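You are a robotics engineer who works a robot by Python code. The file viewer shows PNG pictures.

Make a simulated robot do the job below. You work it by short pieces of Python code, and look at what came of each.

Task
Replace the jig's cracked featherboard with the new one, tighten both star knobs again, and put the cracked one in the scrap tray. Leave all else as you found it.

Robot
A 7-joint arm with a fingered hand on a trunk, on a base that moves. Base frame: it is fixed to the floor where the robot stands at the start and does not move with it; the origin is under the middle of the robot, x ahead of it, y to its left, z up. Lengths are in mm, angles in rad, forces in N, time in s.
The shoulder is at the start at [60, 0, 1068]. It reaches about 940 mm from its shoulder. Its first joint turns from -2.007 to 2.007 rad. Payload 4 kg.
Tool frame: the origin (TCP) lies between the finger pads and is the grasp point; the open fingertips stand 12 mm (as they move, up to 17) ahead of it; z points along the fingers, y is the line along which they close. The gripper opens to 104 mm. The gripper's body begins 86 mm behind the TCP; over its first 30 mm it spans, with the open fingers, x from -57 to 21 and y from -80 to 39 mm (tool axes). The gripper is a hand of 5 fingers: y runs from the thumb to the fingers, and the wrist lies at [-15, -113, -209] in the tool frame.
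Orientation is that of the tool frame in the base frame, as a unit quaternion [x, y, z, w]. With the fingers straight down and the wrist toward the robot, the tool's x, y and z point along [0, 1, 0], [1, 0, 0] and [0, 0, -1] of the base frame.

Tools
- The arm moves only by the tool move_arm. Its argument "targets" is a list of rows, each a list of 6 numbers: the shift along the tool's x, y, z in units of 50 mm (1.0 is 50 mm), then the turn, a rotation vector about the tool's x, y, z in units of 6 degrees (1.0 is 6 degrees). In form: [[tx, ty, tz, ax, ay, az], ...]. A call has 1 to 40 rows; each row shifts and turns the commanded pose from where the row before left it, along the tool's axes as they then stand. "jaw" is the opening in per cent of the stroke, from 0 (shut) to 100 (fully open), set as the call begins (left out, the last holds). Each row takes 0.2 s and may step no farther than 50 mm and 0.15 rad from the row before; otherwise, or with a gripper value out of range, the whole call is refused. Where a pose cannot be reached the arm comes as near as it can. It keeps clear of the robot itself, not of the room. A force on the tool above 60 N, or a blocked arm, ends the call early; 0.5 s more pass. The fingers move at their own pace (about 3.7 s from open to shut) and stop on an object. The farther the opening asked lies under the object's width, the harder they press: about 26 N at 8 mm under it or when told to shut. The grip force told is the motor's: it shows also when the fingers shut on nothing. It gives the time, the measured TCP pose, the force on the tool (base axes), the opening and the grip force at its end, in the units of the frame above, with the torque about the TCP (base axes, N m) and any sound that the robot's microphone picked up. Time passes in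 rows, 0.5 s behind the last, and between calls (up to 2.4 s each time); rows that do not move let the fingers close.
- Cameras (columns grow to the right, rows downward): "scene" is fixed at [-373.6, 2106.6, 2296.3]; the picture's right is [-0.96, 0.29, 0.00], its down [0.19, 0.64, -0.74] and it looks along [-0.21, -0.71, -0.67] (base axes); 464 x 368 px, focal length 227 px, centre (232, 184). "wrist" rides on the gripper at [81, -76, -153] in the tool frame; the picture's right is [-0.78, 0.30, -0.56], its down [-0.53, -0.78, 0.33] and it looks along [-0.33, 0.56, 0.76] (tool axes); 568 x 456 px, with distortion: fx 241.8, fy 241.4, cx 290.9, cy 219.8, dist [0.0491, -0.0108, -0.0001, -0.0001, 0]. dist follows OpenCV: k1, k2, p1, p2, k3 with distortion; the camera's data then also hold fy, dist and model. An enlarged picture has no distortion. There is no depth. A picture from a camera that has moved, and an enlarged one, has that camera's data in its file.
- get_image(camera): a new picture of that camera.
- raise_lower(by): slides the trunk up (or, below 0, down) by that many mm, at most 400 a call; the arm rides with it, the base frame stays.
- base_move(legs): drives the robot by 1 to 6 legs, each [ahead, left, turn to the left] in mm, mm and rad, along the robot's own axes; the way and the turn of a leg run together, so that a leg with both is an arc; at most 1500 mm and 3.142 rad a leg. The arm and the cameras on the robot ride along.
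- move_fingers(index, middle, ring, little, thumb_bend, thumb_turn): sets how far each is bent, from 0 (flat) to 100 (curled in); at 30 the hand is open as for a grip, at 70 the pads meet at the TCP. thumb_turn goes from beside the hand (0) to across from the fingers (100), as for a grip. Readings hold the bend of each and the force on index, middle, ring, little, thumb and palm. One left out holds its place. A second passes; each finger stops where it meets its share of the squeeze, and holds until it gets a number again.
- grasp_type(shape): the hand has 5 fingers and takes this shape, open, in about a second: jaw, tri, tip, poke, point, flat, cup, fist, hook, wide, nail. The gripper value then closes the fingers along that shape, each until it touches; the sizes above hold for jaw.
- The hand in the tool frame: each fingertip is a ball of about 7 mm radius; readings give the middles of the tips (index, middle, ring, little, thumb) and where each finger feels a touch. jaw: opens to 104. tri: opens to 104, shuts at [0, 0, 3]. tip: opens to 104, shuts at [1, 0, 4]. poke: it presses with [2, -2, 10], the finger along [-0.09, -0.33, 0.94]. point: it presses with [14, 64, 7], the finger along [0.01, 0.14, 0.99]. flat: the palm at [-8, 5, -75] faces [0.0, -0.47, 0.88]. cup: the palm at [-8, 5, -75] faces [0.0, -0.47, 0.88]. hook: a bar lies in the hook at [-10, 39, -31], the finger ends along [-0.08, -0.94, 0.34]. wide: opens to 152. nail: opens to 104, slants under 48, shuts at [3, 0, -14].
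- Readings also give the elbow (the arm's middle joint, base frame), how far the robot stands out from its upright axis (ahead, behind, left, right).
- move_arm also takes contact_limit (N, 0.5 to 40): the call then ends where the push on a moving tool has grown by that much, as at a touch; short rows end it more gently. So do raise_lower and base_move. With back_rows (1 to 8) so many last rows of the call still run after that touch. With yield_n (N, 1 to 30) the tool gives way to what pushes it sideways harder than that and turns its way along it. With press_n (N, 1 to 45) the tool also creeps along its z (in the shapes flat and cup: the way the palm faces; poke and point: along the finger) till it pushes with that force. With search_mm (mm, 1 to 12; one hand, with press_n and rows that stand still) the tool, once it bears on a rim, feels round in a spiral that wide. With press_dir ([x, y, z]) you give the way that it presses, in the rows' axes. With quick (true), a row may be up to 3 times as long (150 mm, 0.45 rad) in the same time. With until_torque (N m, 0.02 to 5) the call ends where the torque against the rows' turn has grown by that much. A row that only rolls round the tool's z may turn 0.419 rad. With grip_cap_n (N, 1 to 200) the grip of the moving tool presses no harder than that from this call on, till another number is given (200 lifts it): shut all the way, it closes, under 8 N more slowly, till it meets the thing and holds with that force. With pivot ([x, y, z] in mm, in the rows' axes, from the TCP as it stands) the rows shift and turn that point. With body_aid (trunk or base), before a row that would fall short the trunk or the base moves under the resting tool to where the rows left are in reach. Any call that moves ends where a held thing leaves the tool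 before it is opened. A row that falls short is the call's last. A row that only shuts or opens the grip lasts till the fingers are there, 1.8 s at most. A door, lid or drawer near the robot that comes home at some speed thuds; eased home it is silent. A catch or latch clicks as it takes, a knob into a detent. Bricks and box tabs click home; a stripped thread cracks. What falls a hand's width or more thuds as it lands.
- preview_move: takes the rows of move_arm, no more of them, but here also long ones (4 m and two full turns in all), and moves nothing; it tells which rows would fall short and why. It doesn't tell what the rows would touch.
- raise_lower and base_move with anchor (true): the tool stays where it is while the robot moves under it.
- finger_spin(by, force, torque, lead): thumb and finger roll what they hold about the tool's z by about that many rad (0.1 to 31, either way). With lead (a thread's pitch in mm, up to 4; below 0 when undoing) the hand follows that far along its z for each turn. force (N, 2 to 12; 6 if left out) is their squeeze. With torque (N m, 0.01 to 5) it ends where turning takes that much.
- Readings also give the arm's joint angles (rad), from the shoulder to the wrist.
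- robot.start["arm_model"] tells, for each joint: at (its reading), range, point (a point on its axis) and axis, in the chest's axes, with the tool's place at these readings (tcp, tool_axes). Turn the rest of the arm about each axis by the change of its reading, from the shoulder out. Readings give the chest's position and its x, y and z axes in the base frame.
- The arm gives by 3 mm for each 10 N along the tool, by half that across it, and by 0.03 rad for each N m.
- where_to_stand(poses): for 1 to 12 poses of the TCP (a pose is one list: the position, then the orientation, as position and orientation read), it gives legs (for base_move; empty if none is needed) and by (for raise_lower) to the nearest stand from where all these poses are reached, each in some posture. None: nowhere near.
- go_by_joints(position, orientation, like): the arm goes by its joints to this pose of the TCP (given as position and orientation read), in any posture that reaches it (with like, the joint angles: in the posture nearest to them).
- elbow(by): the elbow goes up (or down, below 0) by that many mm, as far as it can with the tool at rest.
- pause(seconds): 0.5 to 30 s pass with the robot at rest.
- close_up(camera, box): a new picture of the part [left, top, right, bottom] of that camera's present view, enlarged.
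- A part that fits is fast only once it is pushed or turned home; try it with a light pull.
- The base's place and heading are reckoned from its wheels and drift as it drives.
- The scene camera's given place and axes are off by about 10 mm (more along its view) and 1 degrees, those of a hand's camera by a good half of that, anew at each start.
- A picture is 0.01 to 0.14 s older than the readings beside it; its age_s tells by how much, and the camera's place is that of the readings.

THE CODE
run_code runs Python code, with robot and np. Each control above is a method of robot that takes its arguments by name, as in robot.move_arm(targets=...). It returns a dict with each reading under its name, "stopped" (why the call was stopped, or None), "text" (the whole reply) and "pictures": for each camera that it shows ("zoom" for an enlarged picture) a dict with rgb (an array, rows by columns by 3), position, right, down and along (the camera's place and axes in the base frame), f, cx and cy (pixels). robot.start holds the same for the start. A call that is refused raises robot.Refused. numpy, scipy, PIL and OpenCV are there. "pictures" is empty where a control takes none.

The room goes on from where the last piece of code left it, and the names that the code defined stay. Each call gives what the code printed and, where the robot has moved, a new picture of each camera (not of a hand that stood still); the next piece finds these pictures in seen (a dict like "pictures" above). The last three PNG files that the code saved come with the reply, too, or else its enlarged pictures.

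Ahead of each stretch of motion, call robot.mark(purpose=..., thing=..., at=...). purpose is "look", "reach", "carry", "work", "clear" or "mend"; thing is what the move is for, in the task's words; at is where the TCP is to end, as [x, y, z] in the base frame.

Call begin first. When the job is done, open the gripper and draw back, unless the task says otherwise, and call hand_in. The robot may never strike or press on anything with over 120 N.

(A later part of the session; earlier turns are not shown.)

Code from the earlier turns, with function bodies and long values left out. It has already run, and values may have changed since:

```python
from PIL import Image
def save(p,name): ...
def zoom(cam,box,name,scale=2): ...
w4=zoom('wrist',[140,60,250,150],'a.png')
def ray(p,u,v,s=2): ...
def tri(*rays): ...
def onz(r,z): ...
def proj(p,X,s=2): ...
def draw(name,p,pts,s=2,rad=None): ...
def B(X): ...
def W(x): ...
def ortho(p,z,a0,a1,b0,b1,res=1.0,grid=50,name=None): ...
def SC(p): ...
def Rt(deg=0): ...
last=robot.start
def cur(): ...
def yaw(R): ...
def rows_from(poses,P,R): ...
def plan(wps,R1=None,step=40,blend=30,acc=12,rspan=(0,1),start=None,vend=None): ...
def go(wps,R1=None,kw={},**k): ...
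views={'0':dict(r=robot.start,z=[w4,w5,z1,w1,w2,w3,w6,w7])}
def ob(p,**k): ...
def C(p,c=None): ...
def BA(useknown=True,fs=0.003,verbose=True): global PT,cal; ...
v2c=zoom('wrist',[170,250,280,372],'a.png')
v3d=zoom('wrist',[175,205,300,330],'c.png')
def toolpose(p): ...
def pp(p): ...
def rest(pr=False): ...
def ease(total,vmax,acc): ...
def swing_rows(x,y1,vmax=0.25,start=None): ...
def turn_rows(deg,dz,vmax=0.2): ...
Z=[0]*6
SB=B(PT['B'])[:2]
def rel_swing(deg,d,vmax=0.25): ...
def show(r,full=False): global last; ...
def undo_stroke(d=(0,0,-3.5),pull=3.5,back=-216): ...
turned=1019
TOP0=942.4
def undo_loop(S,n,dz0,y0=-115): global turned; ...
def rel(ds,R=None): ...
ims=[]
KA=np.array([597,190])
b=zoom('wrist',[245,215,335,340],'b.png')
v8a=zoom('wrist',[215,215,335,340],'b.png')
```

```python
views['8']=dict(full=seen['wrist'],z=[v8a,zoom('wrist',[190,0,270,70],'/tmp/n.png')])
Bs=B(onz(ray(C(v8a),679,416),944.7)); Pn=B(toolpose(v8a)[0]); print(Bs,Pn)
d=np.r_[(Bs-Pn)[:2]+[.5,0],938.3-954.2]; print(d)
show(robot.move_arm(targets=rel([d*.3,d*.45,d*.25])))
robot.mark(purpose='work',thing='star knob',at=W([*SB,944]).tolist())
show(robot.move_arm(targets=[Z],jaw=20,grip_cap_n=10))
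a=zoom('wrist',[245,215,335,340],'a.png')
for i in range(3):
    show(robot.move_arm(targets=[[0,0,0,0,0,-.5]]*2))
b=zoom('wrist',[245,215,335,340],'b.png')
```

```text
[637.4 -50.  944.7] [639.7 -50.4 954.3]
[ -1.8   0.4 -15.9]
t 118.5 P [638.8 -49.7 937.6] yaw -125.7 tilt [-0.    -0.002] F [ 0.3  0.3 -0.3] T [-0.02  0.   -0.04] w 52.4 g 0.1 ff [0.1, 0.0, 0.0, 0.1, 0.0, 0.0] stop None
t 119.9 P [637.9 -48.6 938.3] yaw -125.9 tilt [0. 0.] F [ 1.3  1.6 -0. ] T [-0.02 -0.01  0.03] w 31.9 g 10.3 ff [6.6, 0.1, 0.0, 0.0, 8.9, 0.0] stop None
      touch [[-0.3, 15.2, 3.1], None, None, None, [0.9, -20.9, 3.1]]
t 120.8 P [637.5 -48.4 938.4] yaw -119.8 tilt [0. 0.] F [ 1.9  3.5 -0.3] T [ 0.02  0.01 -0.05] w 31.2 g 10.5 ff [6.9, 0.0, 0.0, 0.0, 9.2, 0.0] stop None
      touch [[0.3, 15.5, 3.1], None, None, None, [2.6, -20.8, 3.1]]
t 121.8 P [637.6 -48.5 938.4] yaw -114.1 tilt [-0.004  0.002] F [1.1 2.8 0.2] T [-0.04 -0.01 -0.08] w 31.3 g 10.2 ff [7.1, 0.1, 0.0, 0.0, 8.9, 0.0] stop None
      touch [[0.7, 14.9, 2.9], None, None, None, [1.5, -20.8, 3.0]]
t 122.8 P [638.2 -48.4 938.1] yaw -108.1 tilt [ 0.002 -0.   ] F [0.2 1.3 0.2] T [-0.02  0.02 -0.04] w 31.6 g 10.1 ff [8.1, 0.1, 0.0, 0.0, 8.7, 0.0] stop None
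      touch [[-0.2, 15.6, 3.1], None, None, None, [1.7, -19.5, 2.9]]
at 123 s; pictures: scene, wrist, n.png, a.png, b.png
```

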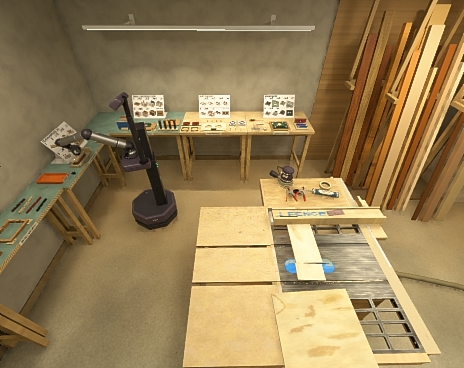

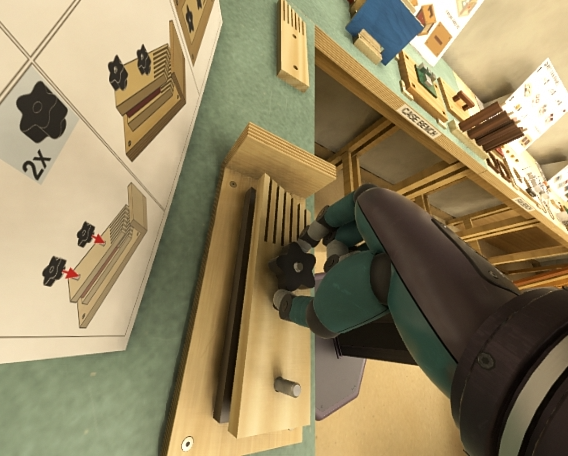

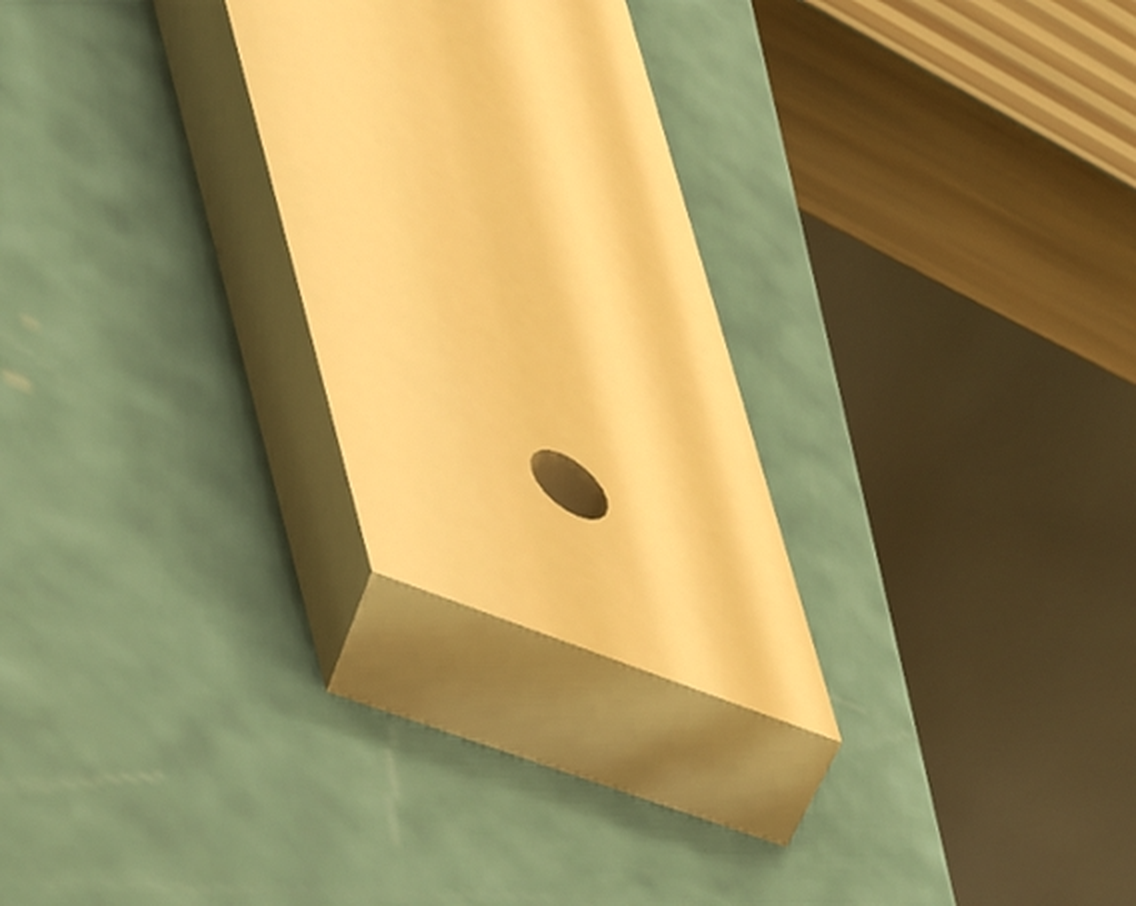

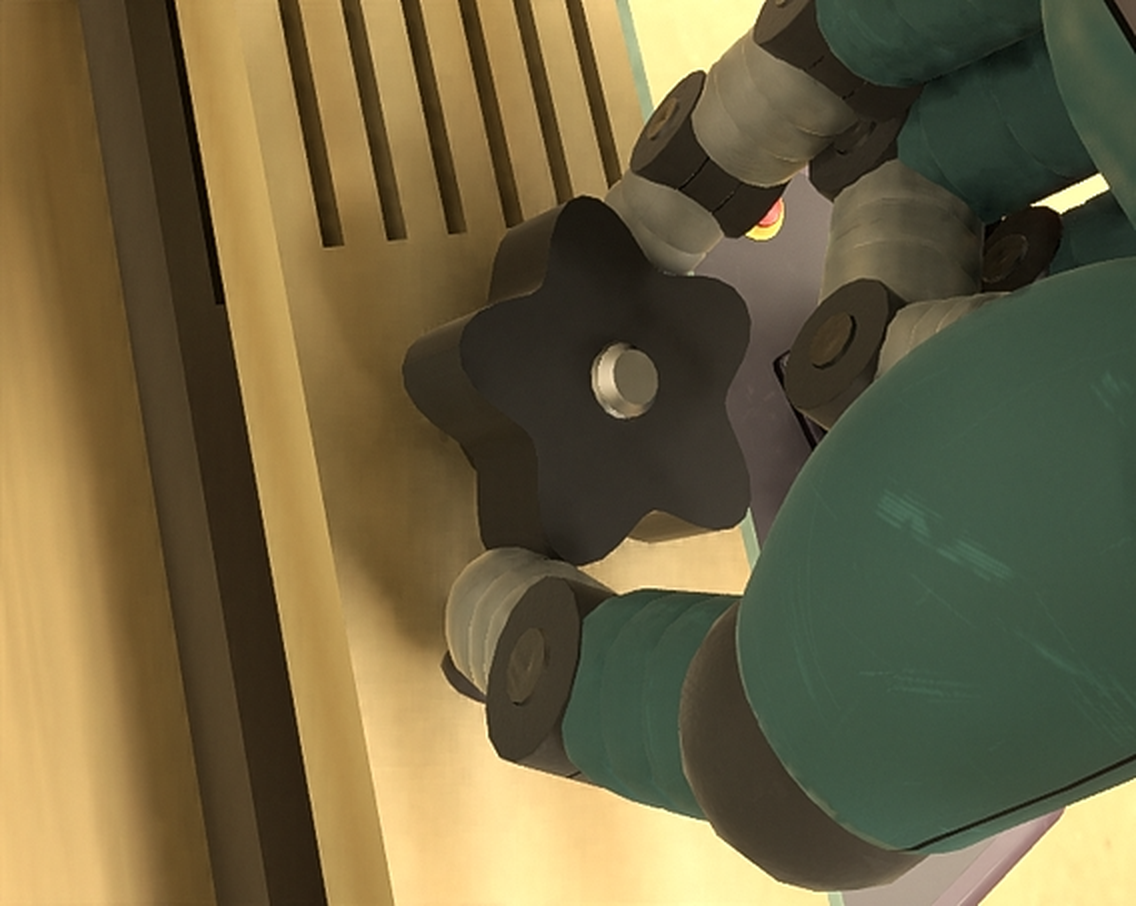

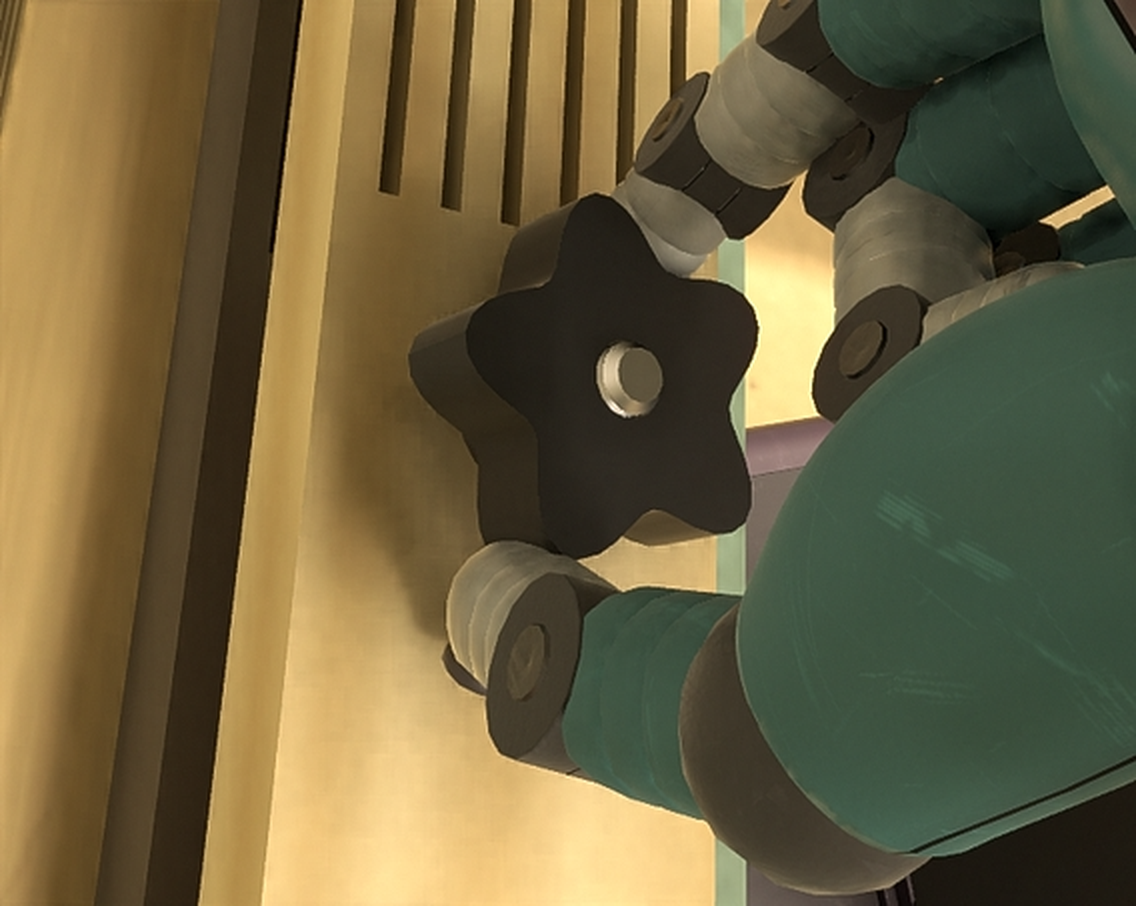

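```python
views['9']=dict(full=seen['wrist'],z=[zoom('wrist',[250,0,340,95],'/tmp/n.png')])
def undo_loop(S,n,dz0,y0=-115):
    global turned
    d=np.array([0,0,dz0],float)
    for i in range(n):
        r=show(robot.move_arm(targets=[Z]+rel_swing(y0-yaw(cur()[1]),d),jaw=50))
        if r['stopped']: return 'stop'
        Pm=(B(rest()[0])+B(r['position']))/2
        err=np.r_[S+[.5,.3],TOP0+turned*1.25/360-4]-Pm
        rows=turn_rows(216,.75); pull=3.5 if turned+216>1250 else 0
        for k in (-4,-3,-2,-1): rows[k][2]-=pull/4/50
        robot.move_arm(targets=[Z],jaw=20,grip_cap_n=8)
        r=show(robot.move_arm(targets=rows)); turned+=216
        print('   turned',turned,'err',err.round(1))
        if r['stopped']: return 'stop'
        if r['width']<26: return 'grip'
        if pull: return 'pulled'
        d=np.clip(err*[.3,.3,.6],-2,2)
    return d
show(robot.move_arm(targets=turn_rows(201,.75))); turned=216
a=zoom('wrist',[245,215,335,340],'a.png')
print(undo_loop(SB,2,0,-126))
b=zoom('wrist',[245,215,335,340],'b.png')
```

```text
t 127.4 P [638.9 -51.9 937. ] yaw 92.9 tilt [0.003 0.005] F [ 2.2 -0.4  0. ] T [ 0.04  0.01 -0.06] w 32.5 g 10.4 ff [9.4, 0.0, 0.0, 0.0, 8.7, 0.1] stop None
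      touch [[1.4, 15.5, 2.7], None, None, None, [1.3, -19.3, 1.6]]
t 132.6 P [637.1 -49.1 938.1] yaw -125.7 tilt [-0.002  0.   ] F [ 0.6 -0.2 -0.3] T [0.   0.02 0.04] w 51.7 g 0.0 ff [0.0, 0.1, 0.1, 0.1, 0.0, 0.0] stop None
t 138.8 P [640.  -50.9 938.9] yaw 90.2 tilt [0.003 0.008] F [ 4.  -0.4  3.4] T [-0.01 -0.01 -0.09] w 33.6 g 7.9 ff [7.1, 0.1, 0.0, 0.0, 6.2, 0.0] stop None
      touch [[1.1, 17.1, 3.5], None, None, None, [0.4, -20.6, 3.1]]
   turned 432 err [ 2.1 -0.   0.9]
t 144.9 P [639.4 -49.1 937.2] yaw -125.9 tilt [0.002 0.002] F [-0.  -0.6  0.4] T [ 0.02 -0.02 -0.02] w 52.2 g 0.0 ff [0.1, 0.1, 0.0, 0.0, 0.1, 0.0] stop None
t 151.3 P [640.5 -51.  938.7] yaw 90.3 tilt [0.004 0.003] F [ 3.8 -1.   1.5] T [ 0.   -0.01 -0.06] w 31.1 g 8.3 ff [7.3, 0.0, 0.0, 0.0, 7.2, 0.1] stop None
      touch [[0.9, 16.8, 3.4], None, None, None, [0.4, -18.7, 2.8]]
   turned 648 err [ 0.1 -1.1  2.6]
[ 0.015 -0.33   1.56 ]
at 151 s; pictures: scene, wrist, n.png, a.png, b.png
```

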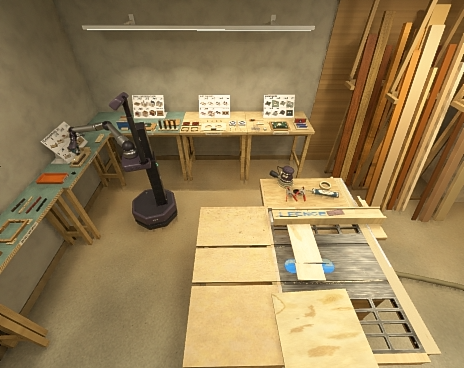

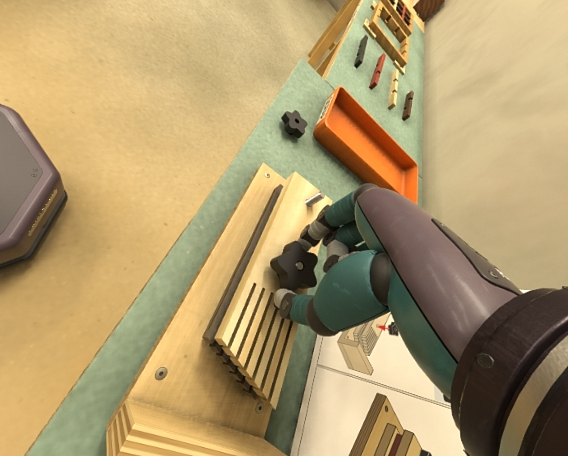

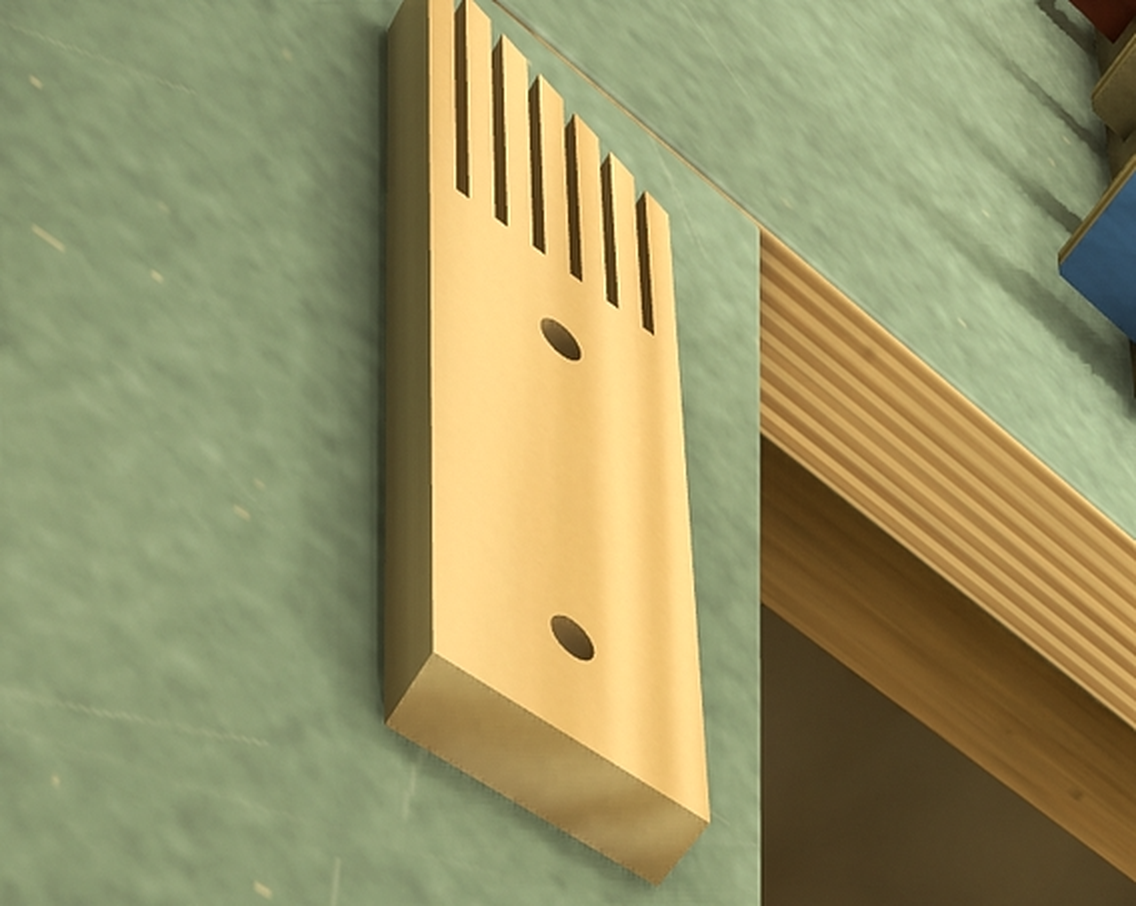

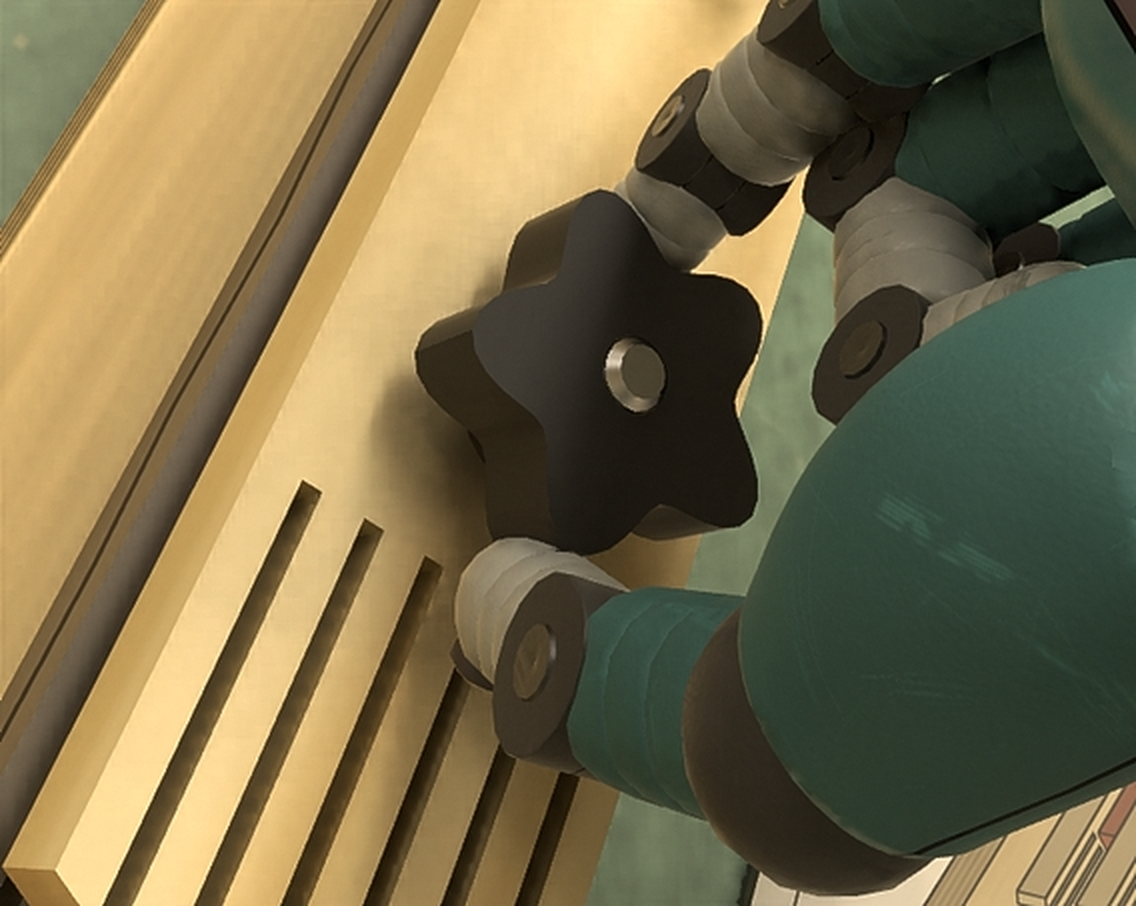

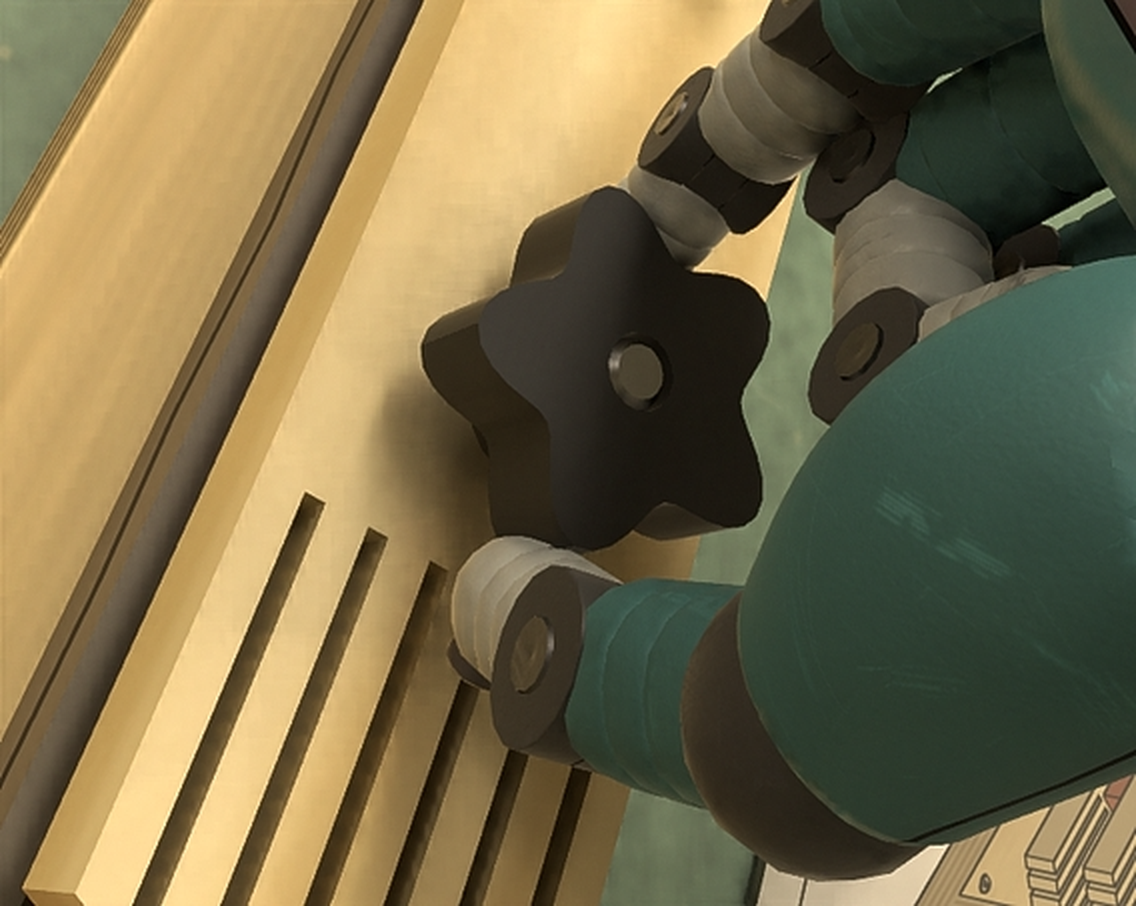

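```python
print(undo_loop(SB+[.5,0],3,1.5,-128))
b=zoom('wrist',[245,215,335,340],'b.png'); rest(True)
```

```text
t 157.4 P [637.9 -50.1 938.7] yaw -128.3 tilt [ 0.005 -0.003] F [-0.5  0.2  1. ] T [0.03 0.01 0.01] w 52.7 g 0.0 ff [0.1, 0.1, 0.0, 0.1, 0.0, 0.0] stop None
t 163.5 P [639.8 -50.7 940.2] yaw 87.6 tilt [0.003 0.008] F [ 2.5  0.8 -0.4] T [-0.   -0.06 -0.06] w 30.6 g 4.6 ff [4.9, 0.0, 0.0, 0.0, 2.9, 0.0] stop None
      touch [[2.4, 16.7, 3.5], None, None, None, [1.1, -19.4, 2.2]]
   turned 864 err [1.9 0.5 1.4]
t 168.4 P [639.3 -50.5 939.6] yaw -127.6 tilt [0.008 0.   ] F [-0.3 -0.6 -0.6] T [-0.01  0.03  0.01] w 52.1 g 0.2 ff [0.1, 0.1, 0.0, 0.0, 0.0, 0.1] stop None
t 174.6 P [639.6 -50.9 940.7] yaw 88.0 tilt [0.007 0.009] F [ 2.9 -1.4  0.2] T [ 0.01 -0.04 -0.03] w 31.4 g 7.7 ff [6.1, 0.1, 0.0, 0.1, 6.5, 0.1] stop None
      touch [[2.4, 17.8, 3.8], None, None, None, [0.2, -18.8, 2.9]]
   turned 1080 err [0.6 0.7 1.7]
t 179.9 P [637.8 -50.7 941.9] yaw -127.7 tilt [0.002 0.002] F [-0.   0.4  0.9] T [-0.02 -0.01  0.02] w 52.6 g 0.0 ff [0.0, 0.1, 0.1, 0.1, 0.0, 0.1] stop None
t 186.4 P [639.2 -52.  942.5] yaw 88.0 tilt [0.005 0.007] F [ 1.9 -0.9 -1.8] T [ 0.01  0.   -0.03] w 33.1 g 7.8 ff [6.7, 0.0, 0.0, 0.0, 6.7, 0.1] stop None
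      touch [[1.1, 17.1, 3.2], None, None, None, [0.2, -18.6, 2.1]]
   turned 1296 err [1.9 0.9 0.4]
pulled
rest P [638.6 -51.4 942.7] yaw 87.95 zaxis [ 0.005   0.0042 -1.    ]
at 186 s; pictures: scene, wrist, b.png
```

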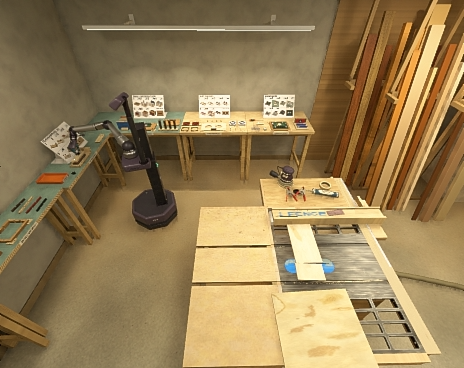

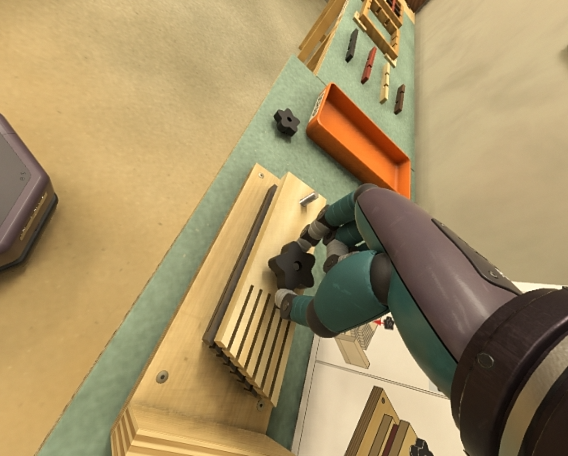

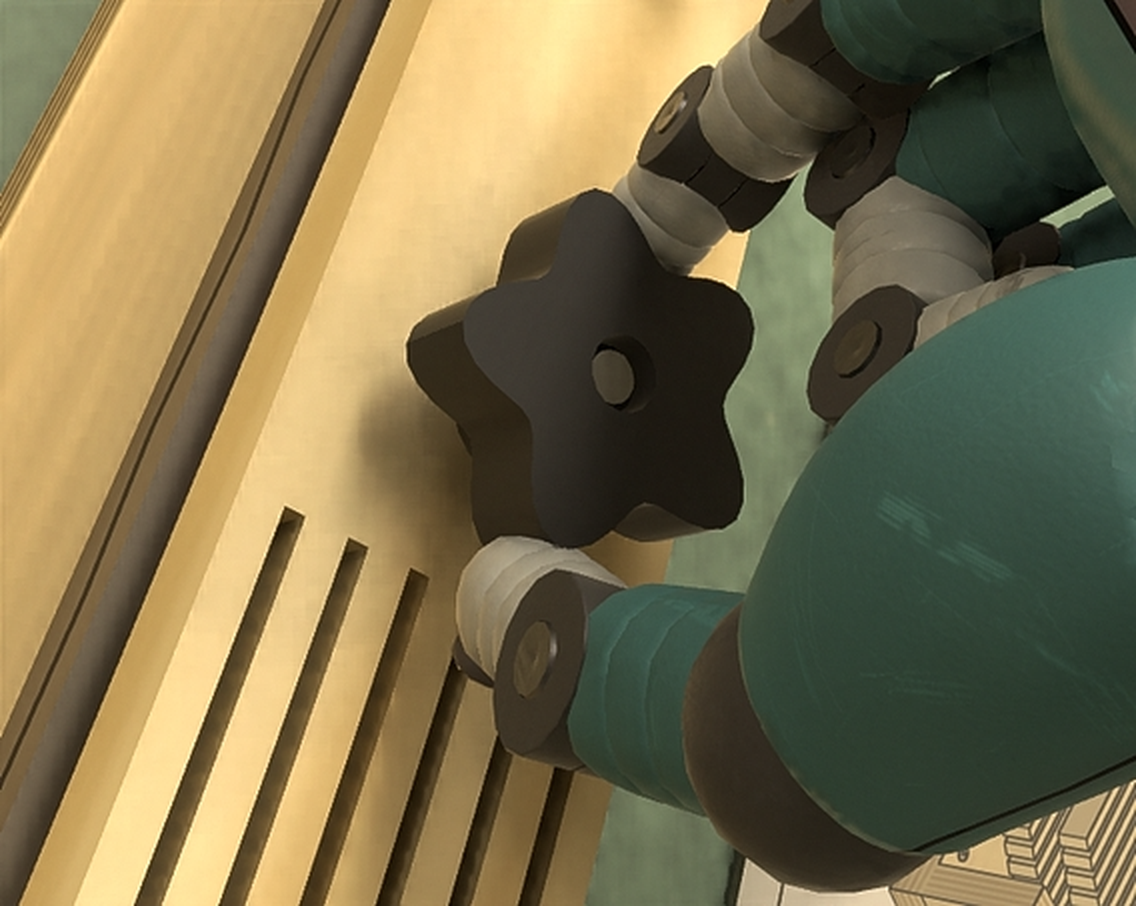

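```python
print(undo_loop(SB+[.5,0],1,-2.2,-133))
b=zoom('wrist',[245,215,335,340],'b.png'); rest(True)
```

```text
t 191.4 P [637.9 -51.  944. ] yaw -132.7 tilt [ 0.004 -0.001] F [ 0.4  0.4 -0.3] T [-0.02  0.02  0.  ] w 51.7 g 0.0 ff [0.0, 0.1, 0.0, 0.0, 0.0, 0.1] stop None
t 198.2 P [638.5 -50.1 946.1] yaw 83.0 tilt [0.006 0.002] F [ 0.8 -0.2 -0.6] T [-0.01  0.03  0.01] w 32.1 g 3.7 ff [3.3, 0.0, 0.0, 0.0, 3.6, 0.1] stop None
      touch [[0.9, 16.3, 4.3], None, None, None, [1.4, -20.1, 3.1]]
   turned 1512 err [ 1.4  1.3 -0.9]
pulled
rest P [638.7 -50.3 948.5] yaw 83.02 zaxis [ 0.007   0.0068 -1.    ]
at 198 s; pictures: scene, wrist, b.png
```

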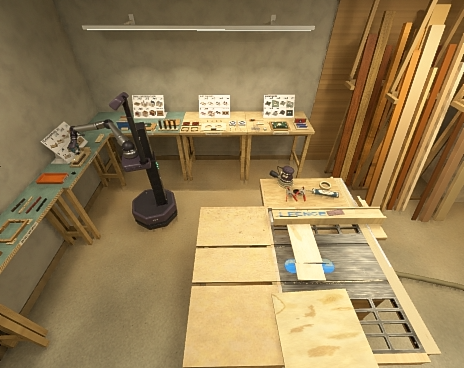

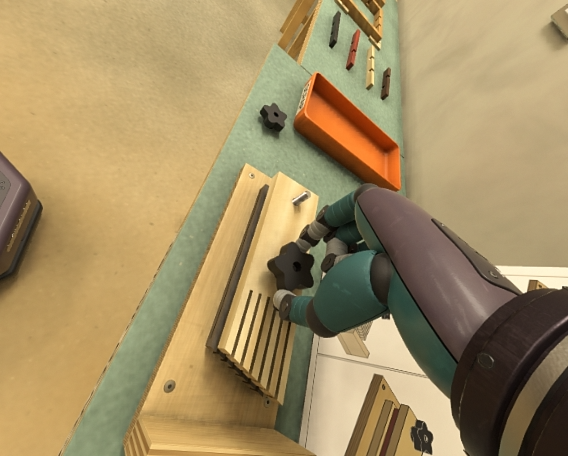

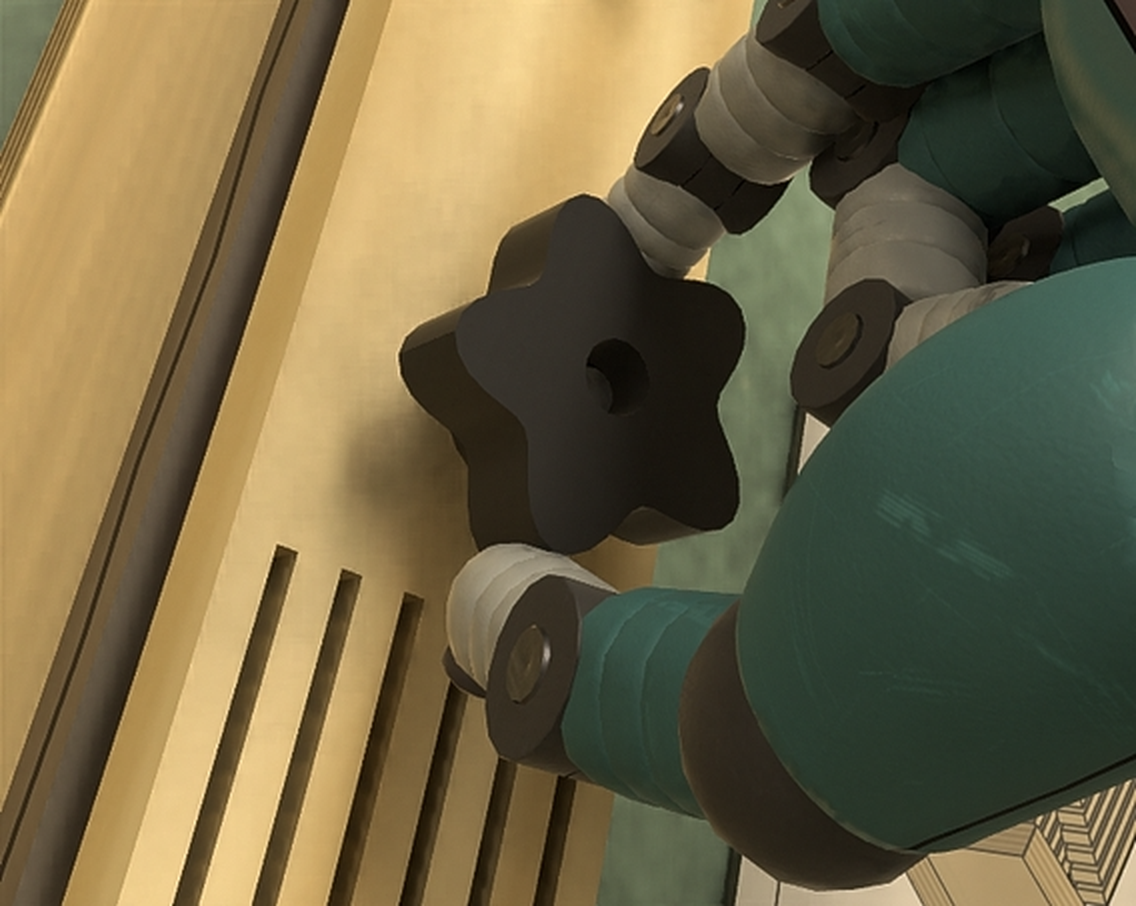

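```python
views['10']=dict(full=seen['wrist'])
KB=np.array([597,128])
robot.mark(purpose='carry',thing='star knob',at=W([*KB,877]).tolist())
r=show(robot.move_arm(targets=rel([(0,0,3),(0,0,5),(0,0,5),(0,0,5),(0,0,5)]),contact_limit=6))
kB_held=zoom('wrist',[245,215,335,340],'a.png')
if not r['stopped'] and r['width']>26:
    go([[*SB,990],[*KB,990],[*KB,886]],Rt(0),step=25,acc=8,blend=[15,50],rspan=(0.05,.85),start=rest(),vend=6)
    if last['width']>26 and not last['stopped']:
        show(robot.move_arm(targets=rel([(0,0,-2.5)]*2+[(0,0,-1.2)]*7),contact_limit=2))
kB_down=zoom('wrist',[245,215,335,340],'b.png'); rest(True)
```

```text
t 199.7 P [636.9 -49.5 970.1] yaw 82.9 tilt [0.008 0.005] F [-0.4  0.8 -0.3] T [ 0.02 -0.    0.01] w 34.0 g 3.7 ff [3.5, 0.0, 0.0, 0.0, 3.1, 0.1] stop None
      touch [[1.3, 15.9, 2.7], None, None, None, [0.8, -20.2, 3.2]]
t 204.2 P [596.4 127.9 885.7] yaw 0.2 tilt [-0.005 -0.006] F [ 0.5  0.9 -1.3] T [-0.01 -0.01  0.  ] w 32.7 g 3.6 ff [3.4, 0.0, 0.1, 0.0, 2.9, 0.0] stop None
      touch [[1.5, 15.5, 3.1], None, None, None, [0.7, -20.3, 3.2]]
t 206.4 P [597.5 128.2 876.2] yaw 0.1 tilt [-0.002 -0.006] F [-0.2  0.4  2.1] T [ 0.01 -0.02  0.02] w 33.8 g 4.5 ff [3.9, 0.0, 0.0, 0.0, 3.4, 0.0] stop stopped in row 9: the force on the tool changed by as much as was asked; the commanded pose now lies on the row's line, as far along as the tool got
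      touch [[1.0, 16.0, 3.2], None, None, None, [2.0, -20.6, 3.8]]
      stopped in row 9 the force on the tool changed by as much as was asked; the commanded pose now lies on the row's line, as far along as the tool got
rest P [596.7 128.8 876.6] yaw 0.05 zaxis [-0.0026 -0.0062 -1.    ]
at 206 s; pictures: scene, wrist, a.png, b.png
```

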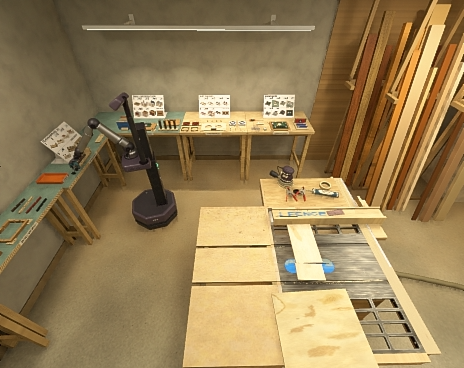

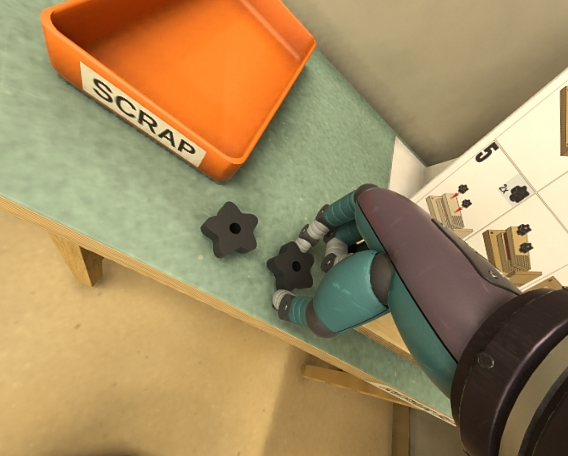

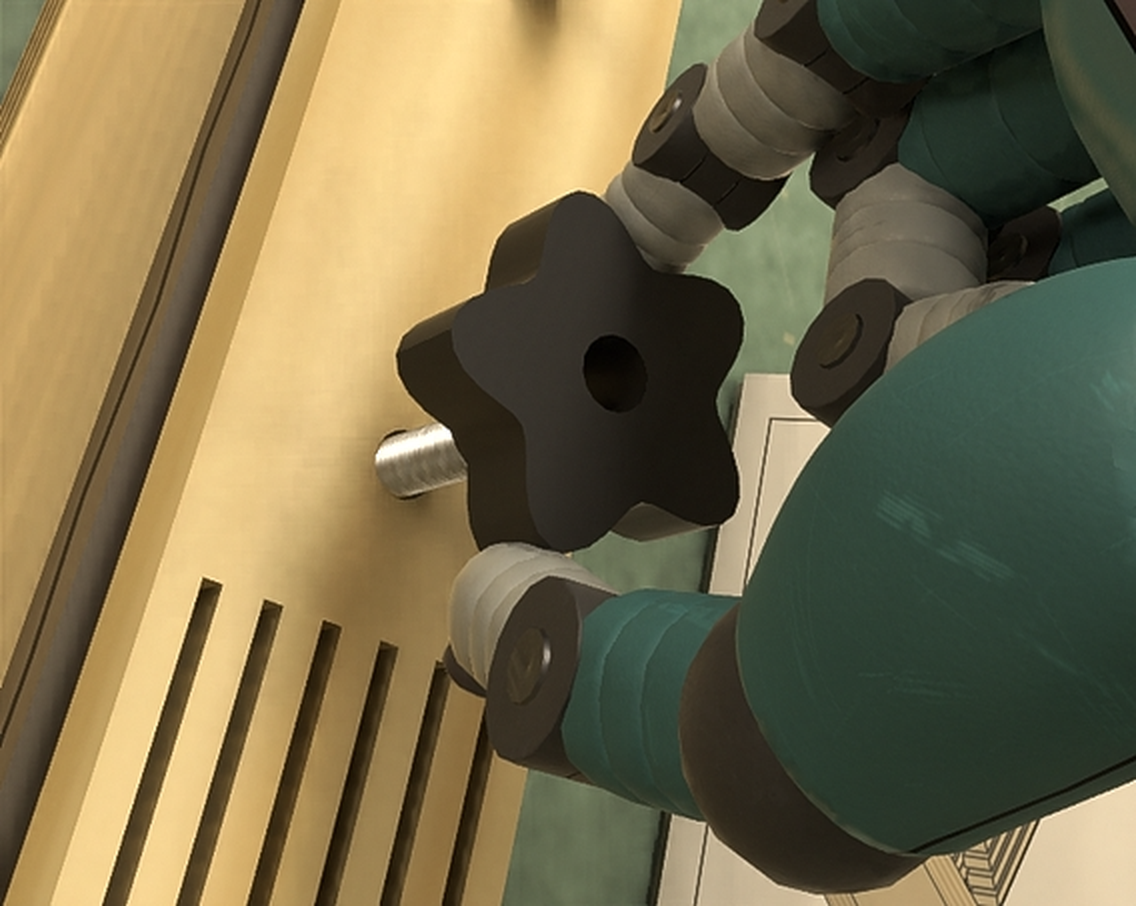

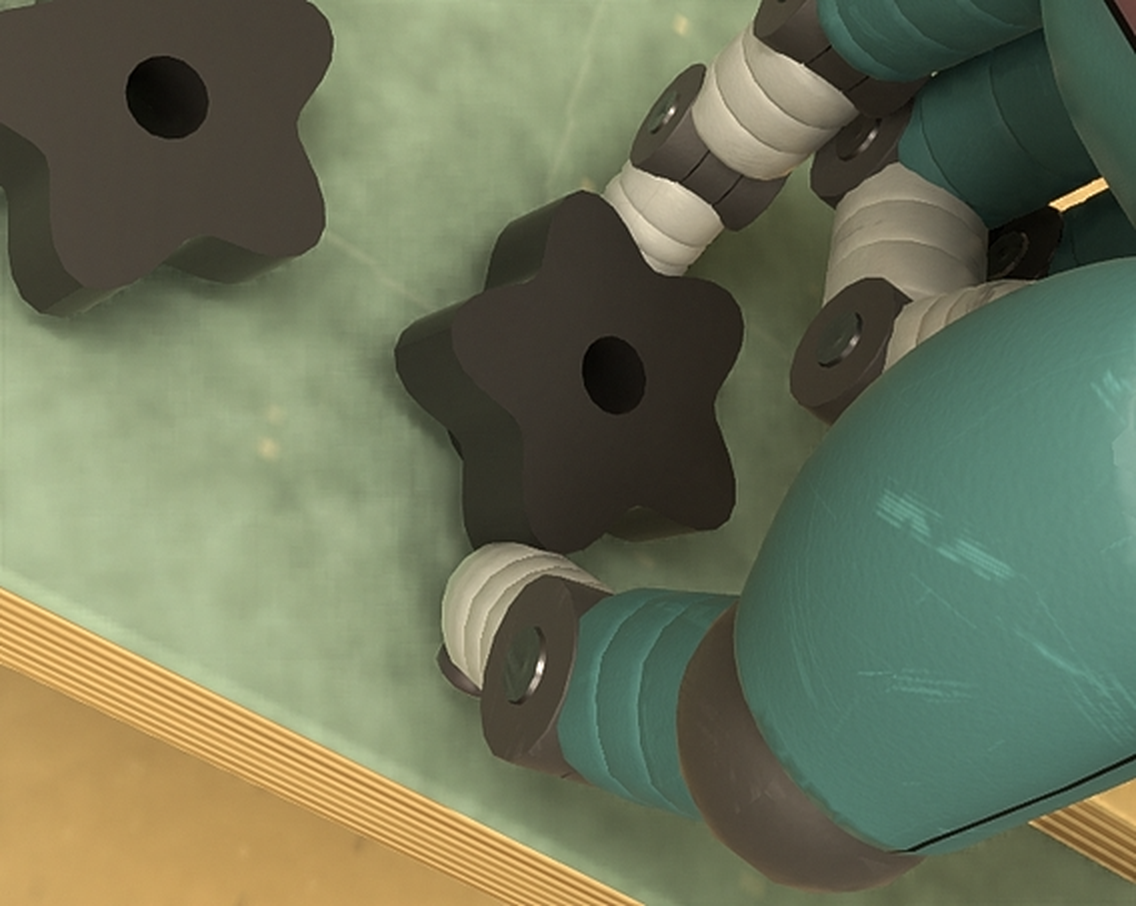

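```python
views['11']=dict(full=seen['wrist'])
robot.mark(purpose='clear',thing='star knob',at=W([*KB,900]).tolist())
show(robot.move_arm(targets=[Z],jaw=50))
kB_rel=zoom('wrist',[190,190,335,340],'/tmp/k.png')
G=np.array([638.5,-27.0])
robot.mark(purpose='reach',thing='upper featherboard',at=W([*G,921]).tolist())
go([[*KB,985],[*G,985],[*G,965]],Rt(0),step=35,acc=10,blend=[55,18],start=rest())
show(robot.grasp_type(shape='jaw'))
v12a=zoom('wrist',[130,170,290,320],'a.png'); rest(True)
v12b=zoom('wrist',[250,230,400,380],'b.png')
```

```text
t 208.1 P [597.4 128.2 876.1] yaw 0.1 tilt [-0.002 -0.006] F [0.  0.  0.4] T [0.   0.03 0.  ] w 52.5 g 0.0 ff [0.0, 0.0, 0.1, 0.0, 0.1, 0.0] stop None
t 211.3 P [637.4 -30.3 964.6] yaw 0.1 tilt [-0.002  0.004] F [-0.1  0.5 -0.6] T [ 0.01 -0.01 -0.04] w 52.5 g 0.1 ff [0.0, 0.0, 0.1, 0.0, 0.0, 0.0] stop None
t 212.2 P [637.4 -30.1 964.9] yaw 0.1 tilt [-0.002  0.004] F [ 0.8  0.1 -0.3] T [-0.03 -0.05  0.01] w 96.4 g 0.0 ff [0.1, 0.0, 0.0, 0.0, 0.1, 0.0] stop None
rest P [637.4 -30.  965.3] yaw 0.05 zaxis [ 0.0001  0.0017 -1.    ]
at 213 s; pictures: scene, wrist, k.png, a.png, b.png
```

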